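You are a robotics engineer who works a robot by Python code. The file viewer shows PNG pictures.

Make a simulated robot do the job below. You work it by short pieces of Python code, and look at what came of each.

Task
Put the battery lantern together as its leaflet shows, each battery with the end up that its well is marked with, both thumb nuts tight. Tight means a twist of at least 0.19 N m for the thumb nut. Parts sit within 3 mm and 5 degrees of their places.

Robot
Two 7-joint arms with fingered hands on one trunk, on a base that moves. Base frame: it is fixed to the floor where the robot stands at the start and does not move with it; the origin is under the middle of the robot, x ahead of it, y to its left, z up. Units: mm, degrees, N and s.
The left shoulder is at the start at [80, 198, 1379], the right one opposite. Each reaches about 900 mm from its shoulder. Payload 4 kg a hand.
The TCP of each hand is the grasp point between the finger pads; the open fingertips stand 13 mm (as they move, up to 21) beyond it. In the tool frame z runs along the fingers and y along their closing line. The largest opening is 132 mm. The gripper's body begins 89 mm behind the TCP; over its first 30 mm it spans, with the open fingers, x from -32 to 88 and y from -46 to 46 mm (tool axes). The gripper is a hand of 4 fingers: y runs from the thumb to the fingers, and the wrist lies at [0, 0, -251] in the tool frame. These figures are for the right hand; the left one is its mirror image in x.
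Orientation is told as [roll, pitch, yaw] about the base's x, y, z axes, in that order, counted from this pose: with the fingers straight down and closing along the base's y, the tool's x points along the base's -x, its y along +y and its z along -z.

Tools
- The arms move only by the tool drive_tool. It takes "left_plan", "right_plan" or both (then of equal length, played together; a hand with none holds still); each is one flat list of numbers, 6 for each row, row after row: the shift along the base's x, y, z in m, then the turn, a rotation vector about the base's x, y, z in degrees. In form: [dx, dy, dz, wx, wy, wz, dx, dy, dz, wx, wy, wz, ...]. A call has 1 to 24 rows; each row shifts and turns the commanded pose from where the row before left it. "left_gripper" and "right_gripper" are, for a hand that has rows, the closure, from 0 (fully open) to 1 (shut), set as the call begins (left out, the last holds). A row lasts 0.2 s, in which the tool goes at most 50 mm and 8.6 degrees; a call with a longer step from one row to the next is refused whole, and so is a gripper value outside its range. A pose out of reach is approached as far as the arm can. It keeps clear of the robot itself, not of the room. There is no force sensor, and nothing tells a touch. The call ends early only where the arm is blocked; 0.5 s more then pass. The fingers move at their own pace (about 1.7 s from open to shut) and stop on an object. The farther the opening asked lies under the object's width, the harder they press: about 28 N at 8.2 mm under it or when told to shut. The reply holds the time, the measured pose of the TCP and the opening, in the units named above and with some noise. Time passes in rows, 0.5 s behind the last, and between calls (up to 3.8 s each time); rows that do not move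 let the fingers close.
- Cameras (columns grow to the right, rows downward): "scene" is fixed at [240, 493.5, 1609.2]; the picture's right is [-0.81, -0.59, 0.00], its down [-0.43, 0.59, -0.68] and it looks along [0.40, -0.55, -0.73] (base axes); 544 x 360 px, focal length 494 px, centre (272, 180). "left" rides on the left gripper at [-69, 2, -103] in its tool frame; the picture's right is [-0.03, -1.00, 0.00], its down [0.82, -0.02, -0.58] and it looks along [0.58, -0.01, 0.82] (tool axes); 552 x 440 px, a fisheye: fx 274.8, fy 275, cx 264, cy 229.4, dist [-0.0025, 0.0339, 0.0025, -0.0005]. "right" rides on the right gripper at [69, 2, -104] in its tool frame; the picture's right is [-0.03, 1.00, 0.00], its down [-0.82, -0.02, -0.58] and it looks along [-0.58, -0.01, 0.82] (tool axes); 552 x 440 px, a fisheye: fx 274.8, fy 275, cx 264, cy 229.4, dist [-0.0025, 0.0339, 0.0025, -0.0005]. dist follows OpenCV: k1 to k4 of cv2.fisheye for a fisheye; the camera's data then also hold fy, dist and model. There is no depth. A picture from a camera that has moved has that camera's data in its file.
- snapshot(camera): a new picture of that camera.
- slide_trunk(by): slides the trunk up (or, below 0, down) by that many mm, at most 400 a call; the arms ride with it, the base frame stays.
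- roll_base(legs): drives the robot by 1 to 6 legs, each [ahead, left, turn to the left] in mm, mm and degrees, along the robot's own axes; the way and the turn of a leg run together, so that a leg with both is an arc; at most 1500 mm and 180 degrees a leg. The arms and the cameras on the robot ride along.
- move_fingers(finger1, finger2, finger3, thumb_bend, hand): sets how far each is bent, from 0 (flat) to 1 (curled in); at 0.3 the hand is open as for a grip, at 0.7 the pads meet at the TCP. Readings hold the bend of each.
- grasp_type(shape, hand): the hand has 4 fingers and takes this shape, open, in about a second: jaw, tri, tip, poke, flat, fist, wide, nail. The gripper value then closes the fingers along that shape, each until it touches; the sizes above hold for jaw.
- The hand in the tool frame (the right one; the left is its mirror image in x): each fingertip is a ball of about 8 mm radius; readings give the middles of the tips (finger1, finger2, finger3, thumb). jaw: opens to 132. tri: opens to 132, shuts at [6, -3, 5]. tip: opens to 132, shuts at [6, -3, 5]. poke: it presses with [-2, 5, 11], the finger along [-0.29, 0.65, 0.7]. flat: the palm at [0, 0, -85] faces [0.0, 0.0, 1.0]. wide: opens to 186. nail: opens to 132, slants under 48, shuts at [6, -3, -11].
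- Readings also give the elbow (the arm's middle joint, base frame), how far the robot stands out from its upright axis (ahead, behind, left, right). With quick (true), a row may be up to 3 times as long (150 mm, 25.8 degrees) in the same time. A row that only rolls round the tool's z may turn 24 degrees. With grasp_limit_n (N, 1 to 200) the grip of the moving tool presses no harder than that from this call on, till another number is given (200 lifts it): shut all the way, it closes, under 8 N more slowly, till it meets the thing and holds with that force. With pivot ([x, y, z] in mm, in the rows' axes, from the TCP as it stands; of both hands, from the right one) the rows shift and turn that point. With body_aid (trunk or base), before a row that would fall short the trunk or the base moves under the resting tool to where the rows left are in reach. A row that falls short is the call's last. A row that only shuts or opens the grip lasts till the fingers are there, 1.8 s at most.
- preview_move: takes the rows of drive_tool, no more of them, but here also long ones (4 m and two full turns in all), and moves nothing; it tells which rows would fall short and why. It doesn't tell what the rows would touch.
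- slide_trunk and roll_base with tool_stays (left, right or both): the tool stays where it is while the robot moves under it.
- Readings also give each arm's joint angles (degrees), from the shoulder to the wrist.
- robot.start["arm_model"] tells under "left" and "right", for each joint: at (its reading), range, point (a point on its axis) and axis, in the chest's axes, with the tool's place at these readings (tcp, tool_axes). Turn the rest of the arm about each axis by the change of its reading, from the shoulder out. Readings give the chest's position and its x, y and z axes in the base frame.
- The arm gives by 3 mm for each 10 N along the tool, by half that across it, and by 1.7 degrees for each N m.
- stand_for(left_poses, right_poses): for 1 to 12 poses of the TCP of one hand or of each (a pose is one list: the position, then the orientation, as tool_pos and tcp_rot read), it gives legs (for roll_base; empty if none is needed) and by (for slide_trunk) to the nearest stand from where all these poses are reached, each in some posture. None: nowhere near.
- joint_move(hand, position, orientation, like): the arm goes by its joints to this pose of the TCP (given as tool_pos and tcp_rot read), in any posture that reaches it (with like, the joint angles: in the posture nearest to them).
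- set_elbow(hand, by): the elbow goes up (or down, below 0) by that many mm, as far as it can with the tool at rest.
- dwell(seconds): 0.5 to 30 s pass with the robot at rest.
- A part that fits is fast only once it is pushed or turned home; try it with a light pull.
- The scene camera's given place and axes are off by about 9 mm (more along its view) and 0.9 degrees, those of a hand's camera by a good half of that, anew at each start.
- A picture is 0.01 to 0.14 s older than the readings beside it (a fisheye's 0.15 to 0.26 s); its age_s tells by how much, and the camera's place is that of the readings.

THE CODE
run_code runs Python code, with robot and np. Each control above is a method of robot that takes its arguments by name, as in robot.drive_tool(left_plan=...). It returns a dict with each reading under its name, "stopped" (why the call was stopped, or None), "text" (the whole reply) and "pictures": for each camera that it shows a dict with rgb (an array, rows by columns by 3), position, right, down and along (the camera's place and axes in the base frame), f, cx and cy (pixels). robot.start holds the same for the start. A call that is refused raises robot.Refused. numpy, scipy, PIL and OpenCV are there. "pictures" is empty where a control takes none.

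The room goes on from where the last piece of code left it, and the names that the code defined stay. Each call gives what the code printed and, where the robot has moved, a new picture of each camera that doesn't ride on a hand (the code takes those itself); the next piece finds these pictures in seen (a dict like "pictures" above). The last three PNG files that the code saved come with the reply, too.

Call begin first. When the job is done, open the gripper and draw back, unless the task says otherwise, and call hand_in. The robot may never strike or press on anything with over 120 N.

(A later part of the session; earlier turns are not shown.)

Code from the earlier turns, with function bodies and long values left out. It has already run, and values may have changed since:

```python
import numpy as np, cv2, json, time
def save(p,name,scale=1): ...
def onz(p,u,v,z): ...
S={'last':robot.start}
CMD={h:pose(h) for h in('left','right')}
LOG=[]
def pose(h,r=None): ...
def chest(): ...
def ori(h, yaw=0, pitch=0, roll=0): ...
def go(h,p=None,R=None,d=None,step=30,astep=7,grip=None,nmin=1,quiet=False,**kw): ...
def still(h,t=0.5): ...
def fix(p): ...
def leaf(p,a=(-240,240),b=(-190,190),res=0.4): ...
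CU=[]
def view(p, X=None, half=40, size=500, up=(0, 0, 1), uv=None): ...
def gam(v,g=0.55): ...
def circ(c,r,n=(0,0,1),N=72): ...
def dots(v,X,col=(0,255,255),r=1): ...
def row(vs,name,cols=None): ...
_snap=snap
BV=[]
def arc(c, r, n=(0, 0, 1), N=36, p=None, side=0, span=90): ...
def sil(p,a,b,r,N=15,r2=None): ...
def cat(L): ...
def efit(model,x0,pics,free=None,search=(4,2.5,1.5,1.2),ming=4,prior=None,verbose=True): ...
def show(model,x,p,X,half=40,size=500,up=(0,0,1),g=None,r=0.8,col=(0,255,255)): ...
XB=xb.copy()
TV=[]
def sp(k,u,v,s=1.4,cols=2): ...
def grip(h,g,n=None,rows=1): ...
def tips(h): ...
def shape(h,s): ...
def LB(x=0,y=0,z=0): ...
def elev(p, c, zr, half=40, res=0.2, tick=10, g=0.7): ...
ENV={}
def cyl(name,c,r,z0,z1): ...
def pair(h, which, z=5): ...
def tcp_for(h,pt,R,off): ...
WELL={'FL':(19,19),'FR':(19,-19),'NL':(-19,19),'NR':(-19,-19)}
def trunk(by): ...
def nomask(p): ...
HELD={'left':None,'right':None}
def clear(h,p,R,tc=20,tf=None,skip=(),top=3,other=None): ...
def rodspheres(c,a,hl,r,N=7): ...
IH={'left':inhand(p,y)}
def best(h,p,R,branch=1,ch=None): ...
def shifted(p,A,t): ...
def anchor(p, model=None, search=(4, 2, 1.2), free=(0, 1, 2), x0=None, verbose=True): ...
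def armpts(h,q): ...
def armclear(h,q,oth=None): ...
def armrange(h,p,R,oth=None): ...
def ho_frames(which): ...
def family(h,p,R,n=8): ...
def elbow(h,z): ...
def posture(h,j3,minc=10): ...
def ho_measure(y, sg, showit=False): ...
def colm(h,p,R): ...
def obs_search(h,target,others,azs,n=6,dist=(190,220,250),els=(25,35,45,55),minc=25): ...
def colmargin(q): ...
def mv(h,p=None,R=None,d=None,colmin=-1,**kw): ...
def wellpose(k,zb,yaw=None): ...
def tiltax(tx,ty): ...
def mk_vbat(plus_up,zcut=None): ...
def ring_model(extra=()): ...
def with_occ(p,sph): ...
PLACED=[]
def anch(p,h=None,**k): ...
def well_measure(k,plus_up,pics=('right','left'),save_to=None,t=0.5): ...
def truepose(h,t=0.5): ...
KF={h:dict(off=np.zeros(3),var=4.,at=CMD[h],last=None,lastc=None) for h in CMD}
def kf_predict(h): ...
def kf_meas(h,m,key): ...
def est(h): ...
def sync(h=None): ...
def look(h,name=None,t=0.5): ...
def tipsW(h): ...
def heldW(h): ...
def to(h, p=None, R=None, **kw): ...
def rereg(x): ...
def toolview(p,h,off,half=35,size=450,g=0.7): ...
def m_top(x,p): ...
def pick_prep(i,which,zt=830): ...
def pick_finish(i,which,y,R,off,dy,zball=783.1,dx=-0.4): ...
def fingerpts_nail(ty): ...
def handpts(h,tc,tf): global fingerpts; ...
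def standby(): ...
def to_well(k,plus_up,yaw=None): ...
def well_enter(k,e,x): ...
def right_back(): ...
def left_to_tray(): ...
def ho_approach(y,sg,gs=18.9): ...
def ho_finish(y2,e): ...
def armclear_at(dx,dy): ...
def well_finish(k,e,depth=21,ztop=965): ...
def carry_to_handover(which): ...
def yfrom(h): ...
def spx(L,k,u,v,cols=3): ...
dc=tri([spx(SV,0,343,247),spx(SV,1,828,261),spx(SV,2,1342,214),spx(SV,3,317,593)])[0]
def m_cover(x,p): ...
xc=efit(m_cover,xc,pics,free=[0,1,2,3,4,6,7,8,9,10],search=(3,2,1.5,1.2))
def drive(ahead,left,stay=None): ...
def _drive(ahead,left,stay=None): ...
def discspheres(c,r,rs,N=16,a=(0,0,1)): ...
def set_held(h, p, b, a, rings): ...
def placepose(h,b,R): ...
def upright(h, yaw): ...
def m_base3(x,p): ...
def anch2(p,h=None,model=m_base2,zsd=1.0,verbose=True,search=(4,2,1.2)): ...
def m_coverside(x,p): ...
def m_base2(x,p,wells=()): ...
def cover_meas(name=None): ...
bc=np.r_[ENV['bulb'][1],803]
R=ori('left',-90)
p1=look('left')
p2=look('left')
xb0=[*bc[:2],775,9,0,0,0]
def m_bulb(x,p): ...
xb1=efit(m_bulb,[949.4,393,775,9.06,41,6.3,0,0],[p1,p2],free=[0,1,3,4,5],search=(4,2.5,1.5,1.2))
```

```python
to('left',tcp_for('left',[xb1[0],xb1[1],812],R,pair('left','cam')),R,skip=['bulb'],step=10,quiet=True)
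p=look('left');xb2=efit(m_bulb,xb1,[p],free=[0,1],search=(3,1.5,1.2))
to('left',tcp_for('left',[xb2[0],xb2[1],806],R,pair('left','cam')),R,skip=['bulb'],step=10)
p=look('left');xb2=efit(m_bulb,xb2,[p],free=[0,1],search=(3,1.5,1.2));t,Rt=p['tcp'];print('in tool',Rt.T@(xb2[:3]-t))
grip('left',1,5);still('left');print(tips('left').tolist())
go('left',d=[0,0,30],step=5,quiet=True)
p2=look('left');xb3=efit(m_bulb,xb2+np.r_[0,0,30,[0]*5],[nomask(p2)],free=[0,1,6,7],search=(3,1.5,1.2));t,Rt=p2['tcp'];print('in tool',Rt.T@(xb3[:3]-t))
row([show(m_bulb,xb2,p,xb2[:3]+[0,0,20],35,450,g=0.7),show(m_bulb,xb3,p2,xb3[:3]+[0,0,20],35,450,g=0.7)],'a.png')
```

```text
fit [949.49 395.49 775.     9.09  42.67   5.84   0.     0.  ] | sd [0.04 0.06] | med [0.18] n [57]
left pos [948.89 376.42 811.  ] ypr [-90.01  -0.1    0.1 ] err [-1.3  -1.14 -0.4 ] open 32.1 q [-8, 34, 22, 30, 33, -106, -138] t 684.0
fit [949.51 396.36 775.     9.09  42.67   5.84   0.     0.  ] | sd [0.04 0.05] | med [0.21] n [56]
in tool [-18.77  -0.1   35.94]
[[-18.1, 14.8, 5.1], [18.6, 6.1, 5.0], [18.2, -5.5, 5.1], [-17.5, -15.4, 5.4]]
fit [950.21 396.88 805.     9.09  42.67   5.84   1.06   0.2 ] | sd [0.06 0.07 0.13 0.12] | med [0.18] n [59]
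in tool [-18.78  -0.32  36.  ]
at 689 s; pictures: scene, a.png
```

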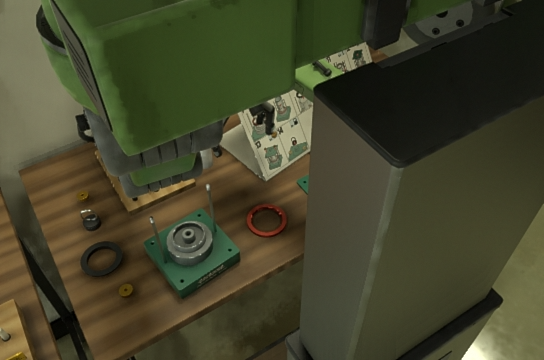

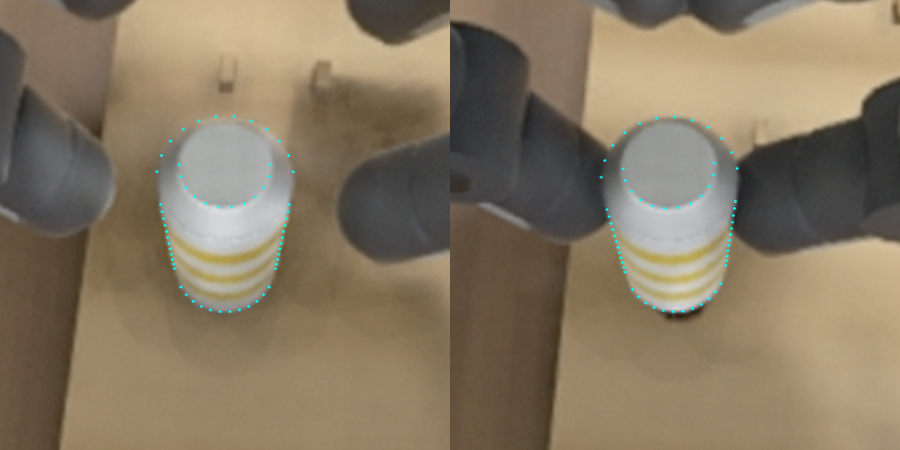

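```python
del ENV['bulb']
set_held('left',p2,xb3[:3],tiltax(*xb3[6:8]),[(-8,6,6),(5,9,9),(20,9,9),(34,9,9)])
mv('left',d=[0,0,80],quiet=True);trunk(1385-chest()[0][2])
mv('left',[800,380,1010],[-60,0],quiet=True)
drive(-70,0)
for yaw in(-90,-60,-45,-30,30,45,60,90):
    R=ori('left',XB[3]+yaw);t=placepose('left',LB(0,0,43),R);print(yaw,clear('left',t,R,21,skip=['held'],top=1),best('left',t,R,-1),best('left',t+[0,0,120],R,-1)[0])
mv('right',[620,190,940],[60,10],quiet=True);mv('right',[605,215,885],[84,30])
pr=look('right');x1=efit(m_base2,XB,[with_occ(pr,np.vstack(PLACED))],free=[0,1,2,3],search=(8,5,3,1.5),prior={2:(XB[2],0.7)})
pl=look('left',t=0)
row([show(m_base2,x1,pr,LB(0,0,20),100,500,g=0.7)],'a.png')
```

```text
chest [ 316.43  252.72 1380.3 ]
chest [ 246.86  251.62 1380.2 ] []
-90 [(18.4, 'tieR', 'farfing')] (30.4, [-16, -33, 43, 96, 49, -134, -108]) 9.0
-60 [(1.9, 'tieR', 'farfing')] (30.4, [-15, -32, 43, 94, 49, -134, -79]) 8.9
-45 [(-9.3, 'tieR', 'farfing')] (30.4, [-14, -32, 43, 94, 49, -134, -65]) 8.9
-30 [(-5.4, 'tieR', 'farfing')] (30.5, [-13, -36, 51, 88, 47, -130, -53]) 8.9
30 [(-5.1, 'tieL', 'farfing')] (30.4, [-10, -32, 43, 95, 49, -134, 6]) 8.9
45 [(-9.2, 'tieL', 'farfing')] (30.4, [-9, -33, 43, 96, 49, -134, 20]) 8.9
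60 [(1.8, 'tieL', 'farfing')] (30.4, [-9, -34, 43, 97, 49, -134, 35]) 9.1
90 [(18.4, 'tieL', 'farfing')] (30.4, [-9, -35, 42, 99, 49, -134, 64]) 8.9
right pos [605.1  214.86 886.1 ] ypr [84.09 30.5   0.2 ] err [ 0.1  -0.14  1.1 ] open 96.6 q [-6, -36, 45, 91, 67, -113, -125] t 699.8
fit [586.48 393.49 796.     7.02  19.    11.57   8.47  55.     3.54  70.  ] | sd [0.08 0.28 0.16 0.08] | med [0.14] n [97]
at 700 s; pictures: scene, a.png
```

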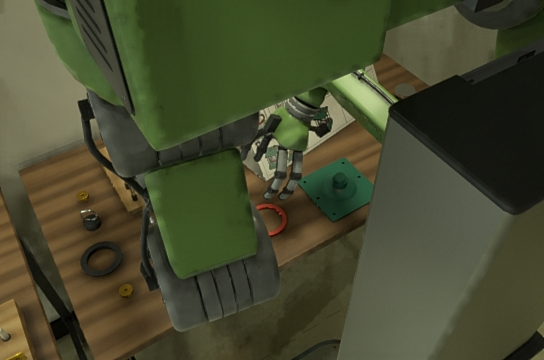

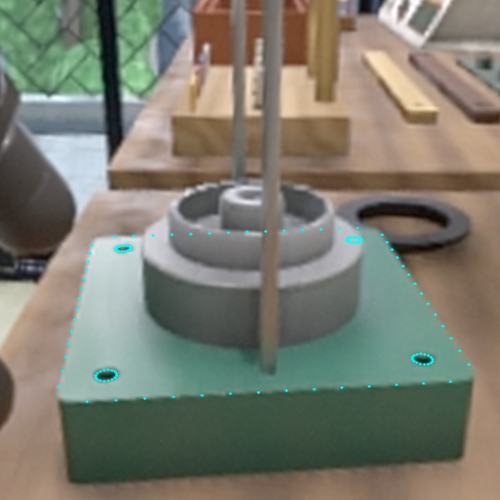

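```python
x1[3]=XB[3];rereg(x1)
RB=upright('left',XB[3]-90);tb=placepose('left',LB(0,0,43),RB)
res=obs_search('right',LB(0,0,45),[(tb,RB,15,6),(tb+[0,0,100],RB,15,6)],(45,60,115,125,135),dist=(200,230,260),els=(15,25),minc=18,n=6)
```

```text
([530.0, 337.0, 857.0], [45, 40], 200, 15, np.float64(32.5), np.float64(-81.2), (28.3, 'tieR', 'farfing'), (132.2, 'left', 'arm'))
([534.0, 340.0, 882.0], [45, 52], 200, 15, np.float64(29.1), np.float64(-88.0), (26.4, 'tieR', 'farfing'), (160.4, 'left', 'arm'))
([534.0, 340.0, 907.0], [45, 64], 200, 15, np.float64(25.2), np.float64(-102.0), (28.2, 'tieR', 'farfing'), (190.8, 'left', 'arm'))
([547.0, 324.0, 857.0], [60, 40], 200, 15, np.float64(32.4), np.float64(-62.6), (32.0, 'tieR', 'farfing'), (157.2, 'left', 'arm'))
([549.0, 329.0, 882.0], [60, 52], 200, 15, np.float64(29.5), np.float64(-61.8), (31.0, 'tieR', 'farfing'), (186.8, 'tieR', 'arm'))
([549.0, 328.0, 907.0], [60, 64], 200, 15, np.float64(24.9), np.float64(-63.0), (31.4, 'left:camfing', 'farfing'), (189.9, 'plateknob', 'arm'))
at 700 s; pictures: none, as the robot has not moved
```

```python
mv('right',[560,260,875],[65,35],quiet=True);mv('right',[522,315,860],[50,40])
to('left',tb+[30,0,125],RB,quiet=True);to('left',tb+[0,0,110],RB,quiet=True);to('left',tb+[0,0,25],RB,step=20)
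def m_asm(x,p):
    # base top plus the seated cover
    L=m_base2(x,p);return L+m_cover(np.r_[x[0],x[1],x[2]+0.7,xc[3:11],0,0],p)[2:4]
ql=anch2(look('left'),'left',m_base2);qr=anch2(look('right',t=0),'left',m_base2,zsd=1.5)
t,R=ql['tcp'];b=t+R@IH['left'][0];a=R@IH['left'][1];print('pred',b-LB(0,0,43.5))
xk=efit(m_bulb,np.r_[b,xb3[3:6],np.degrees(a[:2])],[nomask(ql),qr],free=[0,1,2,6,7],search=(3,2,1.2));print(xk[:3]-LB(0,0,43.5))
vs=[show(m_bulb,xk,q,LB(0,0,60),45,550,g=0.7) for q in(ql,qr)]
for v in vs: dots(v,circ(LB(0,0,43.5),5.88,N=30),(255,0,255),0.8);dots(v,circ(LB(0,0,43.5),11.8,N=40),(255,0,255),0.8)
row(vs,'a.png')
```

```text
right pos [520.94 314.61 859.6 ] ypr [50.09 40.3   0.1 ] err [-1.06 -0.39 -0.4 ] open 96.6 q [-55, -51, 36, 102, 9, -55, -67] t 702.5
  clearance (8.4, 'L_post', 'held', np.float64(1.0))
left pos [587.52 375.15 899.9 ] ypr [-82.81  -0.4    0.9 ] err [-1.9  -0.5   1.72] open 9.4 q [-16, -46, 66, 84, 45, -129, -110] t 707.0
left bias [-0.23  1.49 -0.44] n 72 med 0.21
right bias [-0.67  1.67  0.06] n 83 med 0.22
pred [ 0.68  0.11 24.31]
fit [586.83 394.07 864.97   9.09  42.67   5.84  -1.32   0.15] | sd [0.07 0.06 0.1  0.15 0.13] | med [0.23, 0.4] n [60, 32]
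[ 1.03  0.57 24.97]
at 708 s; pictures: scene, a.png
```

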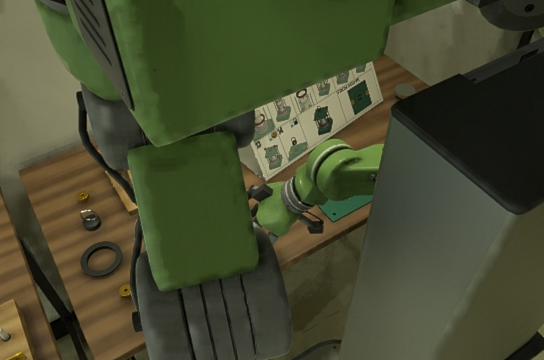

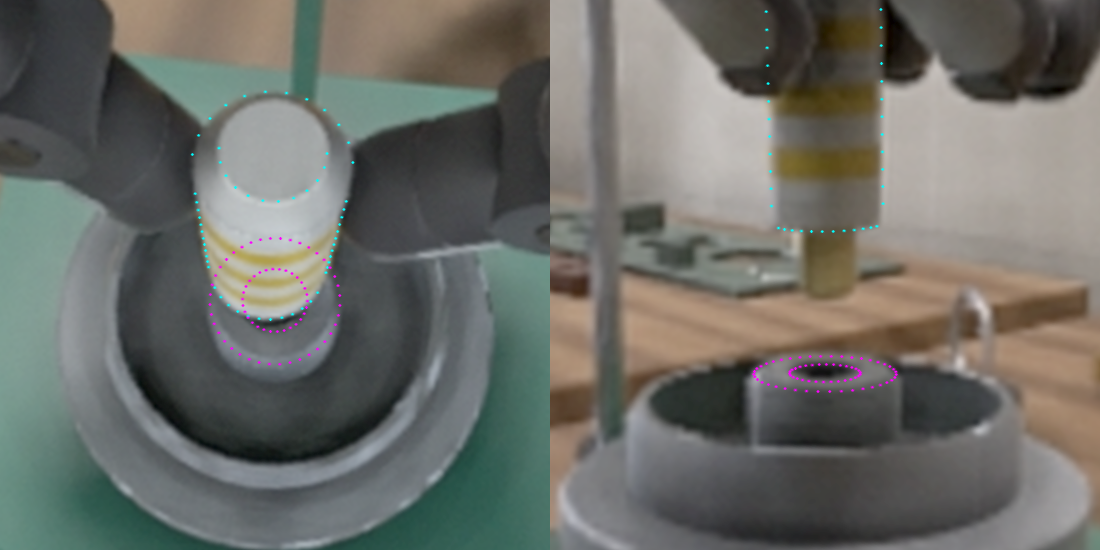

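```python
def bulb_meas(name=None,t=0.5):
    ql=anch2(look('left',t=t),'left',m_base2,verbose=False);qr=anch2(look('right',t=0),'left',m_base2,zsd=1.5,verbose=False)
    t,R=ql['tcp'];b=t+R@IH['left'][0];a=R@IH['left'][1]
    xk=efit(m_bulb,np.r_[b,xb3[3:6],np.degrees(a[:2])],[nomask(ql),qr],free=[0,1,2,6,7],search=(3,2,1.2),verbose=False)
    print('pred',b-LB(0,0,43.5),'fit',xk[:3]-LB(0,0,43.5),xk[6:8],'read-cmd',pose('left')[0]-CMD['left'][0])
    if name: row([show(m_bulb,xk,ql,LB(0,0,60),45,450,g=0.7),show(None,xk,qr,LB(0,0,55),40,450,g=0.7)],name)
    return xk[:3]-LB(0,0,43.5),xk
go('left',d=[-1.2,-0.5,-11],step=4,quiet=True)
e,xk=bulb_meas();tip=e-11.5*tiltax(*xk[6:8]);print(tip)
if np.hypot(*tip[:2])<1.5:
    go('left',d=[-tip[0]*0.8,-tip[1]*0.8,0],quiet=True);go('left',d=[0,0,-e[2]+5],step=2,quiet=True)
    e,xk=bulb_meas('a.png')
```

```text
pred [-0.47  0.03 12.85] fit [-0.1   0.46 13.48] [-1.39  0.19] read-cmd [-3.04 -0.08  1.62]
[0.18 0.43 1.99]
pred [ 0.05 -1.24  4.92] fit [ 0.01 -0.54  5.76] [-0.54 -0.73] read-cmd [-0.59 -1.19  1.9 ]
at 711 s; pictures: scene, a.png
```

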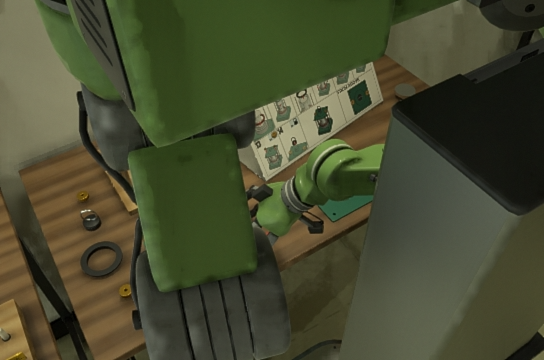

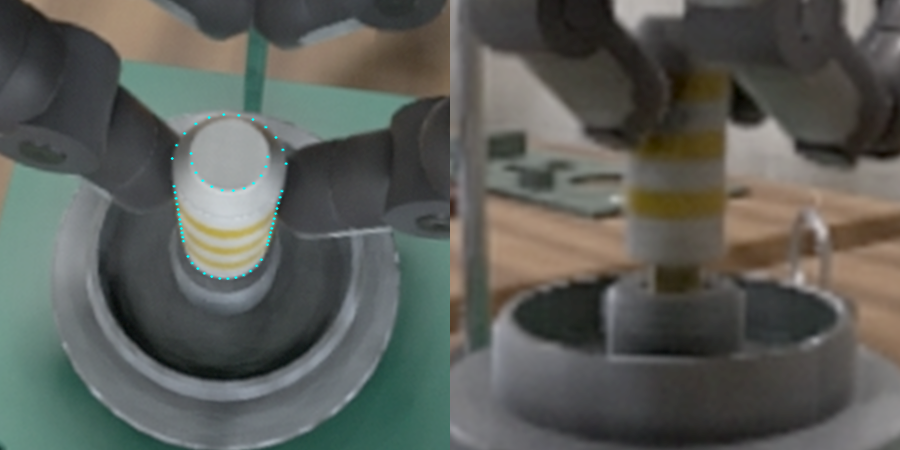

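```python
go('left',d=[0,0.2,-7.5],step=2,quiet=True)
e,xk=bulb_meas();pa=look('right',t=0)
grip('left',0.78);HELD['left']=None
mv('left',d=[0,0,25],step=10,minc=2,quiet=True)
qr=anch2(look('right'),None,m_base2,zsd=1.5);ql=anch2(look('left',t=0),None,m_base2)
xk=efit(m_bulb,np.r_[LB(0,0,43.5),xb3[3:6],0,0],[ql,qr],free=[0,1,2,6,7],search=(3,2,1.2));print(xk[:3]-LB(0,0,43.5))
row([gam(view(pa,LB(0,0,55),40,450),0.7),show(None,xk,qr,LB(0,0,55),40,450,g=0.7)],'a.png')
```

```text
pred [ 0.21 -1.46 -0.93] fit [ 0.31 -0.79  1.59] [-0.29  0.93] read-cmd [-1.02 -1.13  2.5 ]
right bias [-0.83  1.61  0.13] n 84 med 0.2
left bias [-0.46  1.8   0.43] n 75 med 0.24
fit [586.05 392.99 842.74   9.09  42.67   5.84  -0.86   1.05] | sd [0.09 0.08 0.15 0.18 0.14] | med [0.24, 0.57] n [58, 38]
[ 0.25 -0.51  2.74]
at 716 s; pictures: scene, a.png
```

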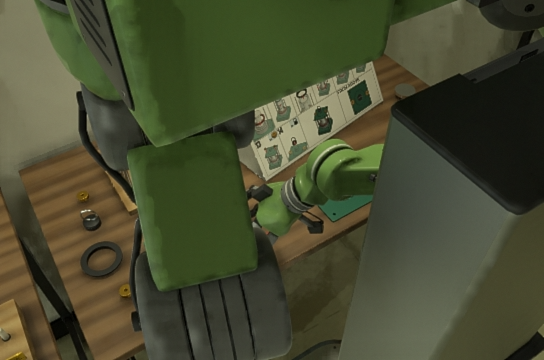

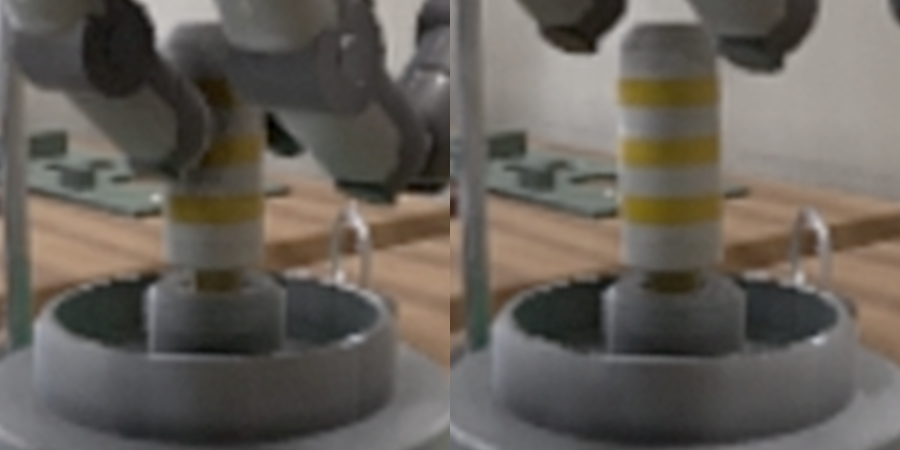

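```python
mv('left',d=[0,0,12],step=10,minc=2,quiet=True)
grip('left',1,15);still('left');print(tips('left').tolist())
top=LB(0,0,43.5+4+42.7)+ql['bias']*[1,1,0]
R=ori('left',XB[3]-90)
to('left',tcp_for('left',top+[0,0,14],R,pair('left','cam')),R,step=8,minc=2)
def dz(h,n=1):
    return pose(h)[0][2]-CMD[h][0][2]
ims=[];z0=None
for k in range(6):
    if k: go('left',d=[0,0,-2.5],step=1.5,quiet=True)
    still('left');q=fix(_snap('right'));print(k,round(CMD['left'][0][2],1),round(dz('left'),1),tips('left')[[0,3],2])
    ims.append(gam(view(q,LB(0,0,70),32,(260,420)),0.7))
row(ims,'a.png')
```

```text
[[-18.1, 5.6, 4.8], [18.5, 5.1, 4.8], [18.1, -5.0, 5.3], [-18.5, -3.3, 5.5]]
  clearance (11.7, 'tieR', 'farfing', np.float64(0.5))
left pos [587.47 376.63 905.7 ] ypr [-83.21   0.4    0.2 ] err [-0.93 -0.55  0.44] open 0.2 q [-15, -47, 67, 83, 47, -130, -110] t 718.9
0 905.3 0.6 [4.8 5.5]
1 902.8 0.8 [4.8 5.5]
2 900.3 0.4 [4.8 5.5]
3 897.8 2.6 [4.8 5.5]
4 895.3 3.3 [3.6 4.4]
5 892.8 5.4 [4.6 4.4]
at 726 s; pictures: scene, a.png
```

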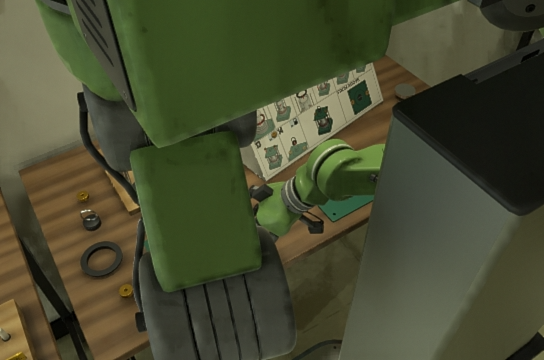

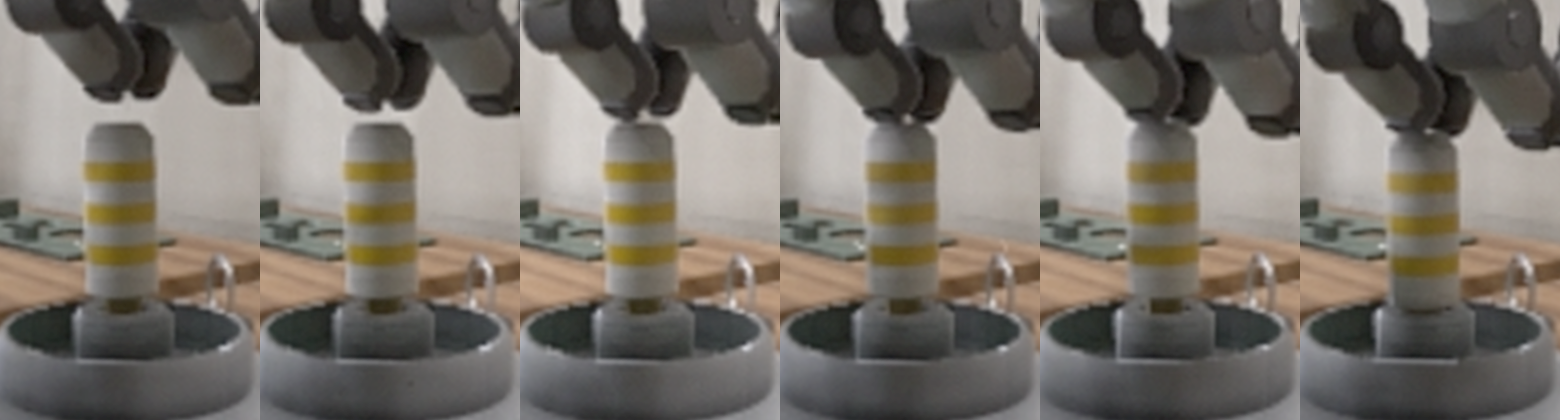

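```python
ims=ims[-1:]
for k in range(2):
    go('left',d=[0,0,-2],step=1.5,quiet=True)
    still('left');q=fix(_snap('right'));print(k,round(CMD['left'][0][2],1),round(dz('left'),1),tips('left')[[0,3],2])
    ims.append(gam(view(q,LB(0,0,70),32,(260,420)),0.7))
go('left',d=[0,0,22],step=6,quiet=True)
still('left');q=fix(_snap('right'));ims.append(gam(view(q,LB(0,0,70),32,(260,420)),0.7))
row(ims,'a.png')
qr=anch2(look('right',t=0),None,m_base2,zsd=1.5)
row([elev(qr,LB(),(825,895),25,0.13,5)],'b.png')
```

```text
0 890.8 3.7 [4.4 4.4]
1 888.8 5.4 [4.4 6. ]
right bias [-0.79  1.46 -0.21] n 83 med 0.25
at 730 s; pictures: scene, a.png, b.png
```

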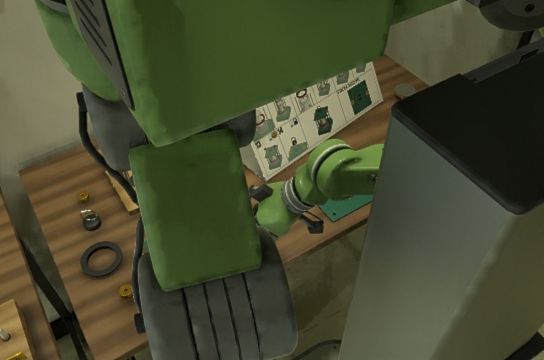

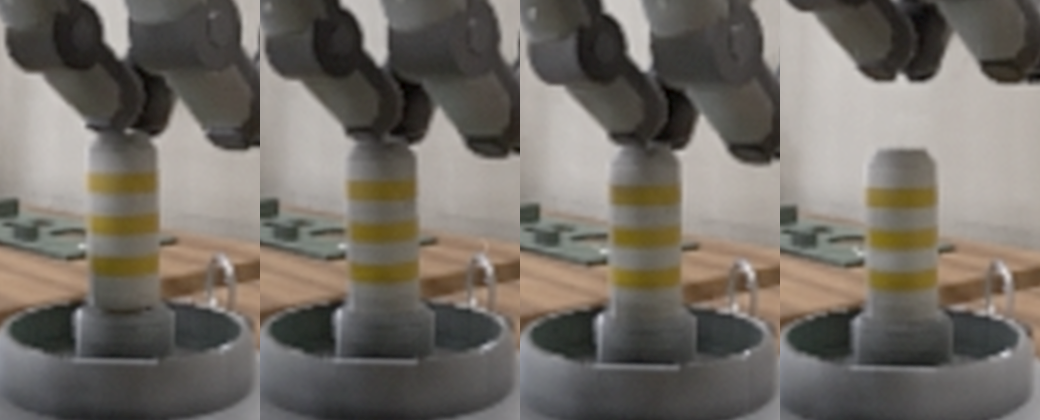

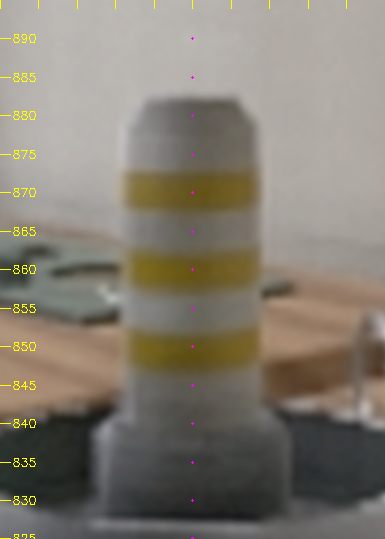

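```python
cyl('L_bulb',LB(),9.2,830,883)
cands=[q for q in LOG if q['cam']=='left' and 'tcp' in q and np.linalg.norm(q['tcp'][0]-[653,395,828])<8]
print(len(cands));qa=anchor(fix(cands[0]),search=(5,3,1.5))
qb=anchor(BV[0],x0=np.r_[584.2,394.05,796.5,6.62,XB[4:]],free=(0,1,2,3));qc=anchor(BV[1],x0=np.r_[584.2,394.05,796.5,6.62,XB[4:]],free=(0,1,2,3))
vs=[]
for q,k in((qa,'FL'),(qa,'FR'),(qb,'NL'),(qc,'FR')):
    v=gam(view(q,LB(*WELL[k]),15,380,up=(1,0,0)),0.6)
    for d,col in((26,(255,0,0)),(30,(0,255,255)),(34,(255,0,255))): dots(v,circ(LB(*WELL[k],-d),7.7,N=50),col,0.8)
    vs.append(v)
row(vs,'a.png')
```

```text
1
left bias [-0.23  0.26 -0.88] yaw 0.0 n 203 med 0.47
left bias [-1.33  0.38 -0.71] yaw -0.12 n 260 med 0.17
left bias [-2.37  0.58 -0.53] yaw -0.16 n 308 med 0.2
at 730 s; pictures: a.png
```

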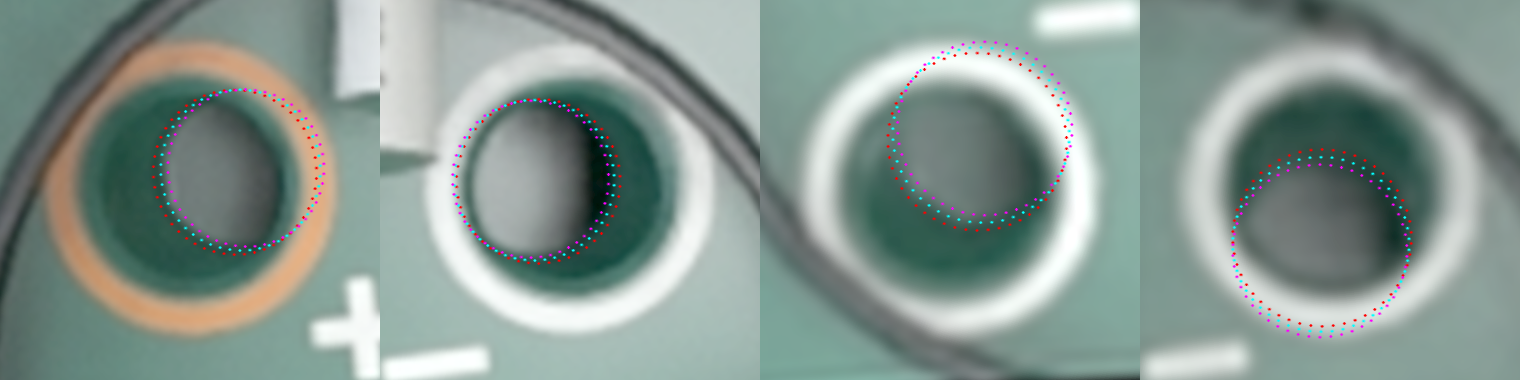

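```python
def m_floor(x,p):
    L=[]
    for k in p['wells']:
        c=LB(*WELL[k],-x[0]);d=np.linalg.norm((p['position']-c)[:2])
        L.append(arc(c,x[1],(0,0,1),16,p,-1,70))
    return L
qa['wells']=['FL','FR'];qb['wells']=['NL','NR','FL','FR'];qc['wells']=['FL','FR']
for r_ in(7.3,7.5,7.7): efit(m_floor,[31,r_],[qa],free=[0],search=(2,1.5,1))
efit(m_floor,[31,7.5],[qa],search=(2,1.5,1))
xf=efit(m_floor,[31,7.5],[qa,qb,qc],search=(2,1.5,1))
# leaflet step 3, averaged over the close-ups
def leaf0(p,a,b,res): return leaf(p,a,b,res).astype(np.float32)
ref=leaf0(CU[1],(-55,10),(15,75),0.07);acc=ref.copy();nn=1
for q in(CU[0],CU[4],CU[5],CU[2],CU[7]):
    im=leaf0(q,(-55,10),(15,75),0.07);w=np.eye(2,3,dtype=np.float32)
    try:
        cc_,w=cv2.findTransformECC(cv2.GaussianBlur(ref.mean(2),(0,0),4),cv2.GaussianBlur(im.mean(2),(0,0),4),w,cv2.MOTION_AFFINE,(3,100,1e-5))
        if cc_>0.95: acc+=cv2.warpAffine(im,w,ref.shape[1::-1],flags=cv2.INTER_CUBIC+cv2.WARP_INVERSE_MAP,borderMode=cv2.BORDER_REPLICATE);nn+=1
    except Exception as ex: pass
acc/=nn;print(nn);acc=acc+1.2*(acc-cv2.GaussianBlur(acc,(0,0),8));save(np.clip(acc*1.2,0,255).astype(np.uint8),'a.png')
```

```text
fit [29.42  7.3 ] | sd [0.47] | med [0.27] n [32]
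fit [30.57  7.5 ] | sd [0.48] | med [0.24] n [32]
fit [31.79  7.7 ] | sd [0.43] | med [0.23] n [32]
fit [26.87  6.89] | sd [1.73 0.25] | med [0.28] n [31]
fit [26.45  6.79] | sd [0.95 0.13] | med [0.22, 0.14, 0.25] n [32, 61, 31]
3
at 730 s; pictures: a.png
```

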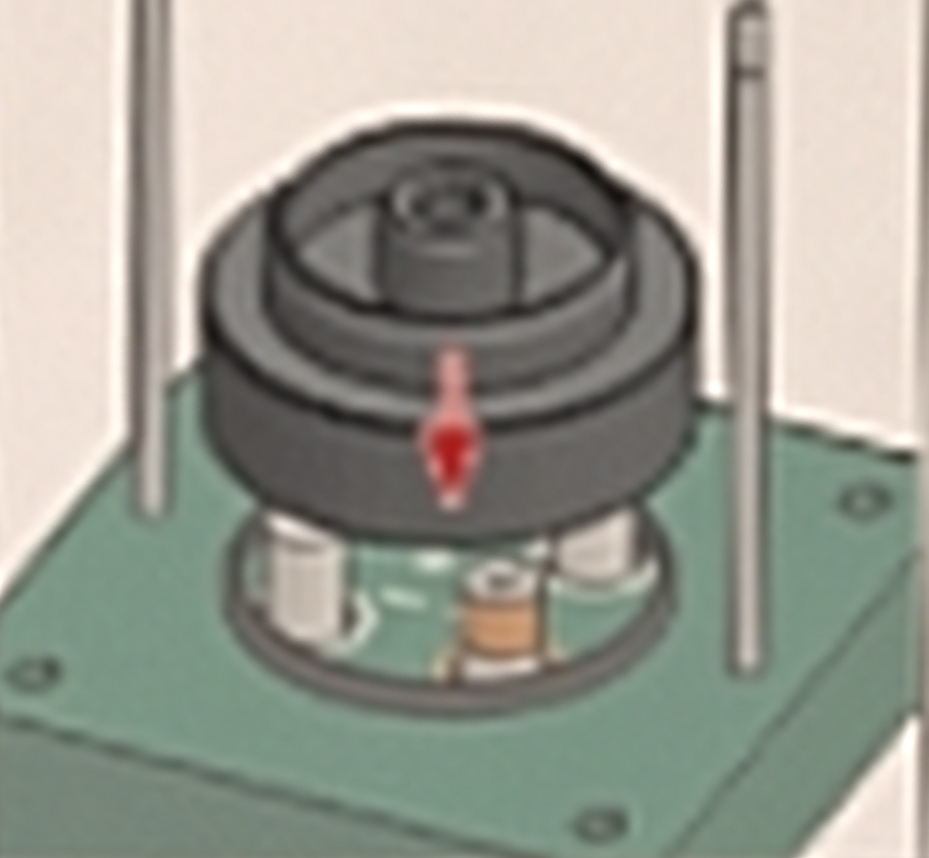

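```python
mv('left',[*CMD['left'][0][:2],975],minc=2,quiet=True);mv('left',[740,300,980],[-90,0],quiet=True);grip('left',0.6)
tc_=ENV['tube'][1]
p1=look('left')
to('left',[*tc_,865],[-90,0],quiet=True);p2=look('left')
def m_tube(x,p):
    b=np.array(x[:3]);ro,ri,H=x[3:6];a=tiltax(x[6],x[7]);d=p['position']-b;d=np.linalg.norm(d-a*(d@a))
    L=sil(p,b+a*3,b+a*(H-3),ro,12)+[arc(b,ro,a,14,p,1,np.degrees(np.arccos(min(ro/d,0.9)))-8)]
    if (p['position']-b)@a>H+8: L+=[arc(b+a*H,ro,a,16,p,-1,90),arc(b+a*H,ri,a,24)]
    return L
xu=efit(m_tube,[*tc_,760,16,12.6,70,0,0],[p1,p2],free=[0,1],search=(8,5,3))
xu=efit(m_tube,xu,[p1,p2],free=[0,1,3,4,5],search=(3,2,1.2))
row([show(m_tube,xu,q,xu[:3]+[0,0,45],40,450,g=0.8) for q in(p1,p2)],'a.png')
```

```text
fit [806.41 256.49 760.    16.    12.6   70.     0.     0.  ] | sd [0.04 0.05] | med [0.51, 0.22] n [52, 78]
fit [806.43 256.12 760.    16.28  13.03  68.65   0.     0.  ] | sd [0.04 0.14 0.07 0.08 0.37] | med [0.29, 0.14] n [51, 75]
at 737 s; pictures: scene, a.png
```

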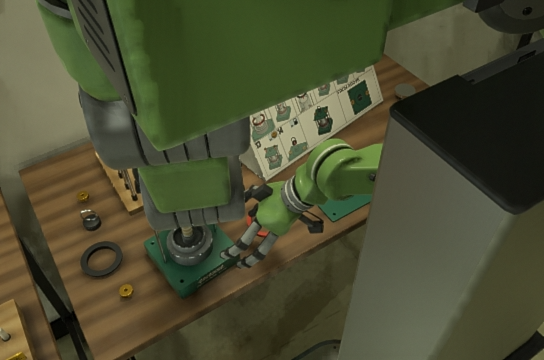

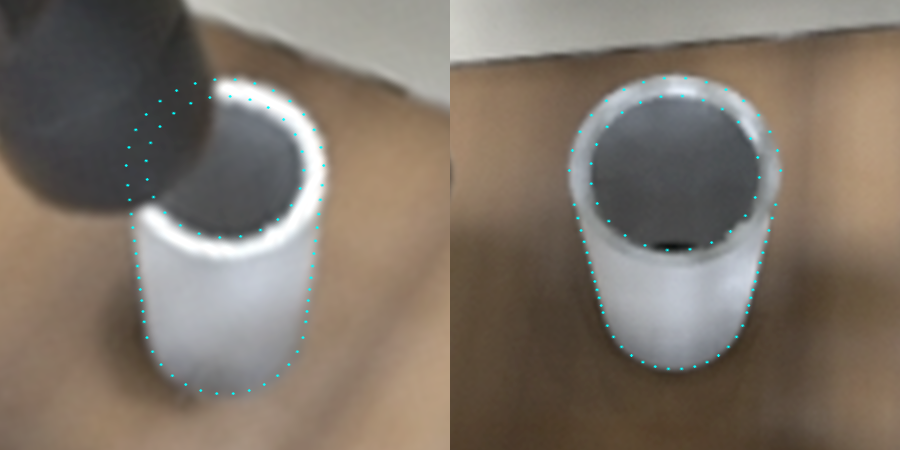

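```python
to('left',[*xu[:2],821],[-90,0],skip=['tube'],step=12)
p=look('left');xu1=efit(m_tube,xu,[p],free=[0,1],search=(3,1.5,1.2));t,Rt=p['tcp'];print('in tool',Rt.T@(xu1[:3]-t))
d=xu1[:2]-t[:2]
if np.hypot(*d)>0.6: go('left',d=[*d,0],quiet=True)
grip('left',1,8);still('left');print(tips('left').tolist())
z1=est('left')[0][2]
go('left',d=[0,0,20],step=5,quiet=True)
p2=look('left');xu2=efit(m_tube,xu1+np.r_[0,0,20,[0]*5],[nomask(p2)],free=[0,1,6,7],search=(3,1.5,1.2));t,Rt=p2['tcp'];print('in tool',Rt.T@(xu2[:3]-t))
row([show(m_tube,xu1,p,xu1[:3]+[0,0,45],40,450,g=0.8),show(m_tube,xu2,p2,xu2[:3]+[0,0,45],40,450,g=0.8)],'a.png')
```

```text
left pos [807.13 256.81 820.3 ] ypr [-90.31  -0.     0.1 ] err [-0.57  1.36  0.34] open 52.8 q [-22, 24, 26, 31, 30, -98, -128] t 738.2
  arm clearance now (22.2, 'leaflet', 'arm')
fit [805.51 256.15 760.    16.28  13.03  68.65   0.     0.  ] | sd [0.04 0.06] | med [0.24] n [69]
in tool [ 0.13  1.95 61.15]
[[-18.3, 10.3, 5.1], [17.5, 10.2, 4.4], [17.8, -9.9, 5.3], [-18.9, -8.2, 5.0]]
fit [805.85 256.23 780.    16.28  13.03  68.65   0.61  -0.12] | sd [0.14 0.09 0.13 0.1 ] | med [0.28] n [43]
in tool [ 0.48  0.21 61.07]
at 744 s; pictures: scene, a.png
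```

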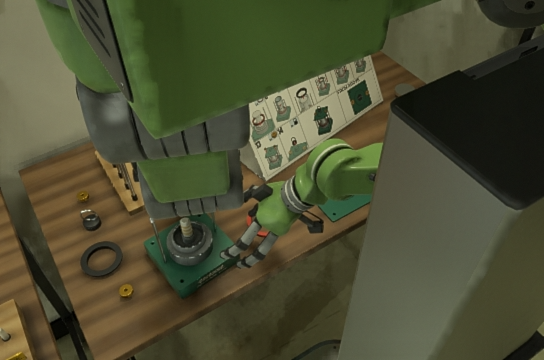

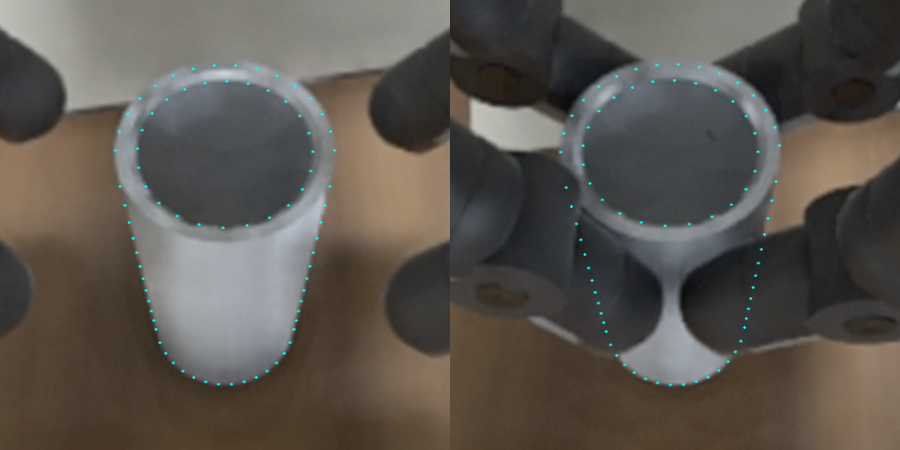

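```python
del ENV['tube']
set_held('left',p2,xu2[:3],tiltax(*xu2[6:8]),[(z,16.3,3) for z in(3,15,30,45,60)])
RB=upright('left',XB[3]-90)
mv('left',d=[0,0,130],quiet=True);mv('left',[690,390,980],RB,quiet=True)
to('left',placepose('left',LB(0,0,115),RB)+[0,1.5,0],RB,quiet=True)
def part_meas(h,model,x0f,ztarget,name=None,half=(45,45),zc=20,free=(0,1,2,6,7),t=0.5,anchor_model=None,tilt=(6,7)):
    h2='left' if h=='right' else 'right';am=anchor_model or m_base2
    qa=anch2(look(h,t=t),h,am,verbose=False);qb=anch2(look(h2,t=0),h,am,zsd=1.5,verbose=False)
    t_,R=qa['tcp'];b=t_+R@IH[h][0];a=R@IH[h][1];x0=np.array(x0f,float);x0[:3]=b;x0[list(tilt)]=np.degrees(a[:2])
    xk=efit(model,x0,[nomask(qa),qb],free=free,search=(3,2,1.2),verbose=False,prior={tilt[0]:(x0[tilt[0]],1.5),tilt[1]:(x0[tilt[1]],1.5),2:(b[2],1.5)});tg=LB(0,0,ztarget) if np.isscalar(ztarget) else ztarget
    print('pred',b-tg,'fit',xk[:3]-tg,xk[list(tilt)],'n',[int(o[3].sum()) for o in S['fit']['obs']],'bias',qa['bias'],qb['bias'],'read-cmd',pose(h)[0]-CMD[h][0])
    if name: row([show(model,xk,qa,xk[:3]+[0,0,zc],half[0],450,g=0.7),show(model,xk,qb,xk[:3]+[0,0,zc/2],half[1],450,g=0.7)],name)
    S['qa'],S['qb']=qa,qb
    return xk[:3]-tg,xk,b-tg
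e,xk,ep=part_meas('left',m_tube,xu2,43.5)
go('left',d=[-ep[0],-ep[1],0],quiet=True);go('left',d=[0,0,8-ep[2]],step=10,quiet=True)
e,xk,ep=part_meas('left',m_tube,xu2,43.5,'a.png')
```

```text
pred [ 1.54 -0.5  73.01] fit [ 1.47 -0.61 72.68] [ 0.32 -0.67] n [45, 27] bias [-1.32  2.33 -0.45] [-0.82  1.64 -0.3 ] read-cmd [-3.54  0.29  2.88]
pred [ 1.69 -0.63  6.26] fit [ 1.55 -0.64  6.52] [-0.01  0.01] n [45, 29] bias [-1.15  1.78 -0.33] [-0.78  1.6  -0.29] read-cmd [-1.   -1.1   0.39]
at 752 s; pictures: scene, a.png
```

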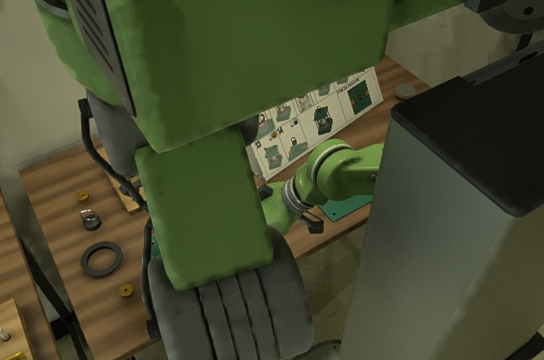

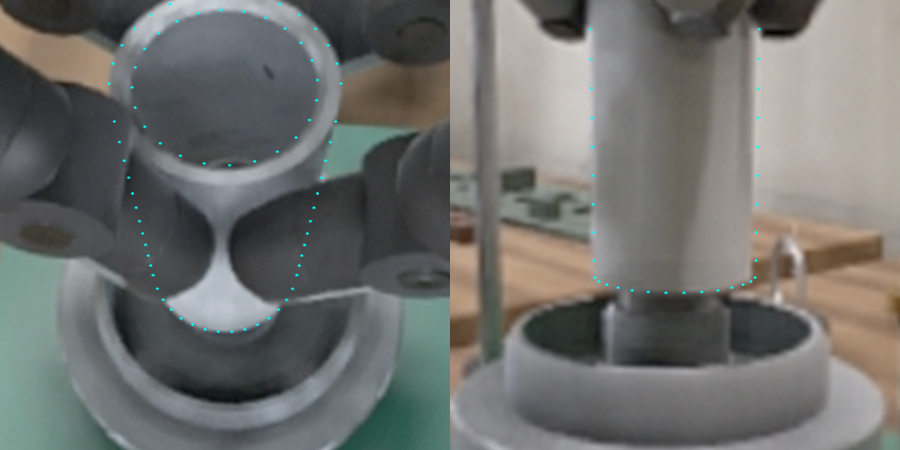

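```python
go('left',d=[-e[0],-e[1],-3],quiet=True)
e,xk,ep=part_meas('left',m_tube,xu2,43.5)
go('left',d=[-e[0]*0.8,-e[1]*0.8,0],quiet=True);go('left',d=[0,0,-e[2]-8],step=3,quiet=True)
def m_tubetop(x,p):
    b=np.array(x[:3]);ro,ri,H=x[3:6];a=tiltax(x[6],x[7])
    L=sil(p,b+a*25,b+a*(H-3),ro,12)
    if (p['position']-b)@a>H+8: L+=[arc(b+a*H,ro,a,16,p,-1,90),arc(b+a*H,ri,a,24)]
    return L
e,xk,ep=part_meas('left',m_tubetop,xu2,43.5,'a.png',zc=45)
```

```text
pred [ 0.22 -0.44  3.5 ] fit [-0.02 -0.39  3.8 ] [0.07 0.01] n [46, 24] bias [-0.9   2.6  -0.67] [-0.89  1.62 -0.29] read-cmd [-0.04 -0.25  0.79]
pred [ 0.23  0.4  -7.82] fit [-0.52  0.32 -5.62] [0.31 1.72] n [42, 9] bias [-0.62  2.19 -0.87] [-0.88  1.75 -0.32] read-cmd [ 0.14 -0.27  1.89]
at 755 s; pictures: scene, a.png
```

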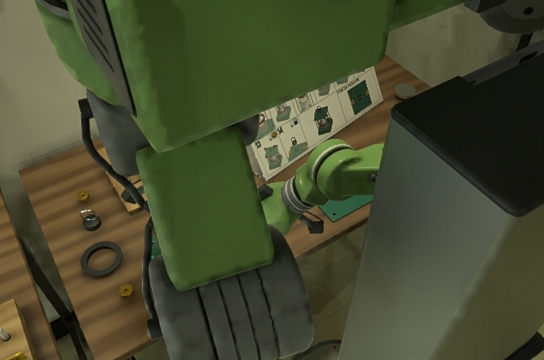

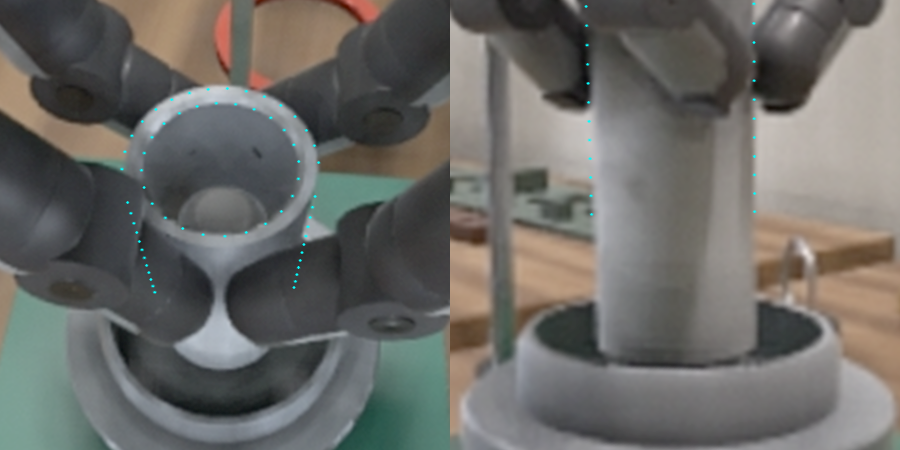

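```python
def press_steps(h,n,step,obs=None,X=None,half=45,size=(260,420),stop=6.0):
    ims=[];h2='left' if h=='right' else 'right'
    still(h,0.5);d0=KF[h]['off'][2]
    for k in range(n):
        go(h,d=[0,0,-step],step=1.5,quiet=True);still(h)
        d=pose(h)[0][2]-CMD[h][0][2]-d0;print(k,'cmd z',round(CMD[h][0][2],1),'give',round(d,1),'tips z',tips(h)[:,2])
        if X is not None: ims.append(gam(view(look(h2,t=0),X,half,size),0.7))
        if d>stop: break
    return ims
ims=press_steps('left',6,2.7,X=LB(0,0,65),half=36,stop=4.5);row(ims,'a.png')
```

```text
0 cmd z 888.3 give 0.5 tips z [5.7 3.7 5.3 4.3]
1 cmd z 885.6 give 0.7 tips z [5.7 3.7 5.3 4.3]
2 cmd z 882.9 give -0.2 tips z [5.7 3.7 5.3 4.3]
3 cmd z 880.2 give 0.4 tips z [5.7 3.7 5.3 4.3]
4 cmd z 877.5 give 3.2 tips z [5.7 3.7 5.3 3.5]
5 cmd z 874.8 give 5.4 tips z [4.1 3.7 5.3 3.5]
at 762 s; pictures: scene, a.png
```

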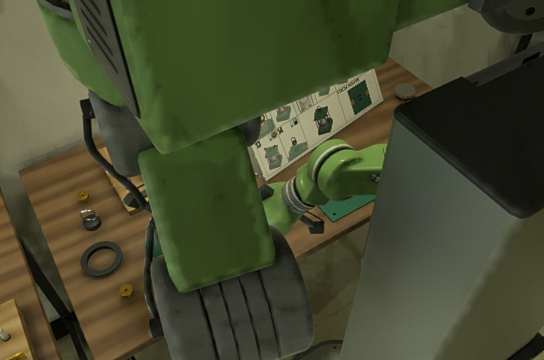

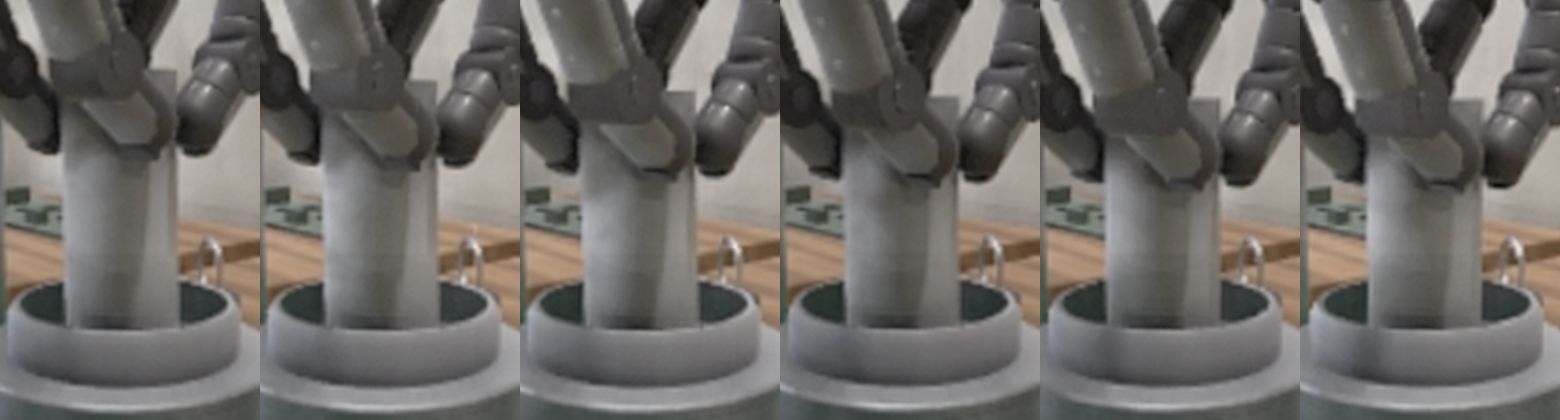

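```python
go('left',d=[0,0,4.5],quiet=True);grip('left',0.68);HELD['left']=None
mv('left',d=[0,0,35],step=10,minc=1,quiet=True)
ql=anch2(look('left'),None,m_base2);qr=anch2(look('right',t=0),None,m_base2,zsd=1.5)
row([elev(qr,LB(),(800,910),50,0.2,5),gam(view(ql,LB(0,0,70),55,(500,550)),0.7)],'a.png')
xk=efit(m_tubetop,np.r_[LB(0,0,25),xu[3:6],0,0],[ql,qr],free=[0,1,6,7],search=(3,2,1.2));print(xk[:3]-LB())
cyl('L_tube',LB(),16.4,820,XB[2]+95)
mv('left',[*CMD['left'][0][:2],985],minc=2,quiet=True)
```

```text
left bias [-0.13  1.75  0.56] n 102 med 0.32
right bias [-0.94  1.25 -0.45] n 83 med 0.27
fit [584.97 394.01 821.5   16.28  13.03  68.65   0.76  -1.15] | sd [0.19 0.29 0.19 0.29] | med [0.3, 0.4] n [59, 17]
[-0.83  0.51 25.  ]
at 767 s; pictures: scene, a.png
```

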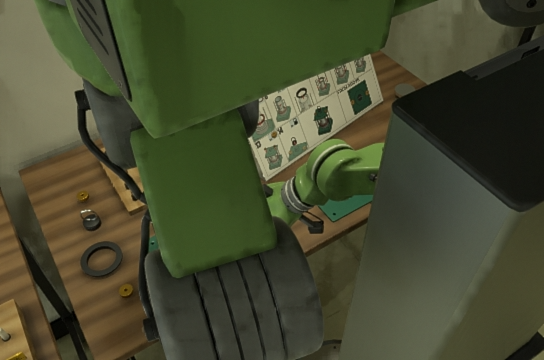

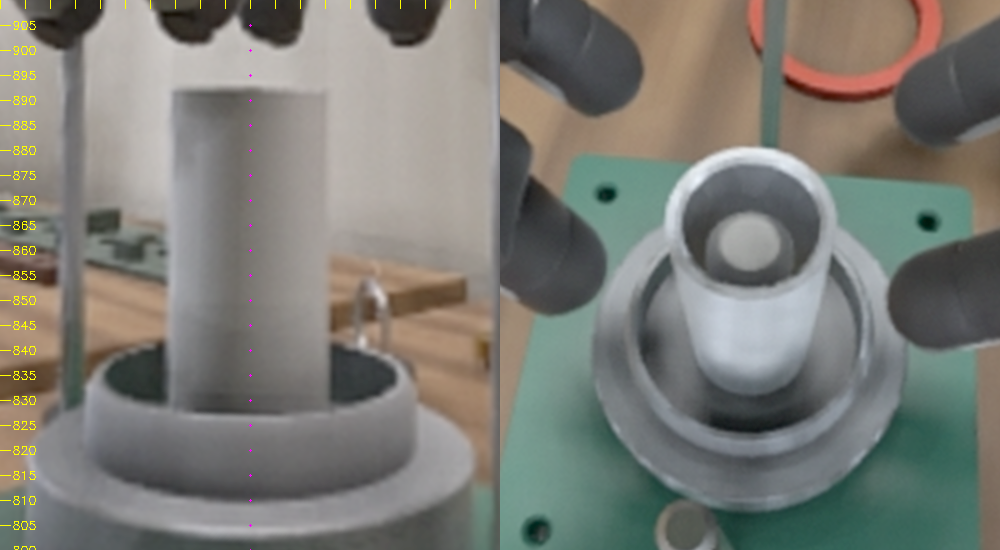

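```python
PLACED.append(rodspheres(LB(0,0,62),np.array([0,0,1.]),38,17.5,7))
mv('left',[720,450,1010],[-90,0],quiet=True);mv('left',[760,600,1010],[-90,0],quiet=True);mv('left',[725,720,1010],[-95,0],quiet=True)
mv('right',[540,260,900],[50,25],quiet=True);mv('right',[620,170,990],[0,0],quiet=True)
drive(-70,-232)
mv('right',[640,-200,960],[0,0],quiet=True);mv('right',[680,-311,840],[0,40]);p1=look('right')
mv('right',[720,-311,870],[0,10],quiet=True);mv('right',[742,-311,830],[0,0]);p2=look('right')
def m_disc(x,p):
    # x: top centre, radius, rim thickness, unused, tilt
    c=np.array(x[:3]);r,th=x[3:5];a=tiltax(x[6],x[7]);d=p['position']-c;hh=d@a;d=np.linalg.norm(d-a*hh)
    L=[arc(c,r,a,24,p,-1,90)] if hh>10 else []
    L+=[arc(c,r,a,14,p,1,60)]
    if d>r+10: L+=[arc(c-a*th,r,a,14,p,1,np.degrees(np.arccos(r/d))-10)]
    return L
xd=efit(m_disc,[*dc,27,7,0,0,0],[p1,p2],free=[0,1,2],search=(8,5,3));xd=efit(m_disc,xd,[p1,p2],free=[0,1,2,3,4],search=(3,2,1.2))
row([show(m_disc,xd,p1,xd[:3]-[0,0,5],40,500,g=0.7),show(m_disc,xd,p2,xd[:3],40,500,g=0.7)],'a.png')
```

```text
chest [ 177.07   16.36 1371.4 ] []
Traceback (most recent call last):
  File "code132", line 6, in <module>
    mv('right',[640,-200,960],[0,0],quiet=True);mv('right',[680,-311,840],[0,40]);p1=look('right')
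                                                ~~^^^^^^^^^^^^^^^^^^^^^^^^^^^^^^^
  File "code72", line 12, in mv
    if len(q) and colmargin(q).min()<colmin: raise RuntimeError('column %s at %.2f'%(q[colmargin(q).argmin()].round(),s))
                                             ^^^^^^^^^^^^^^^^^^^^^^^^^^^^^^^^^^^^^^^^^^^^^^^^^^^^^^^^^^^^^^^^^^^^^^^^^^^^
RuntimeError: column [ 11. -45.  93.  46.  31. -94. -73.] at 0.40
at 781 s; pictures: scene
```

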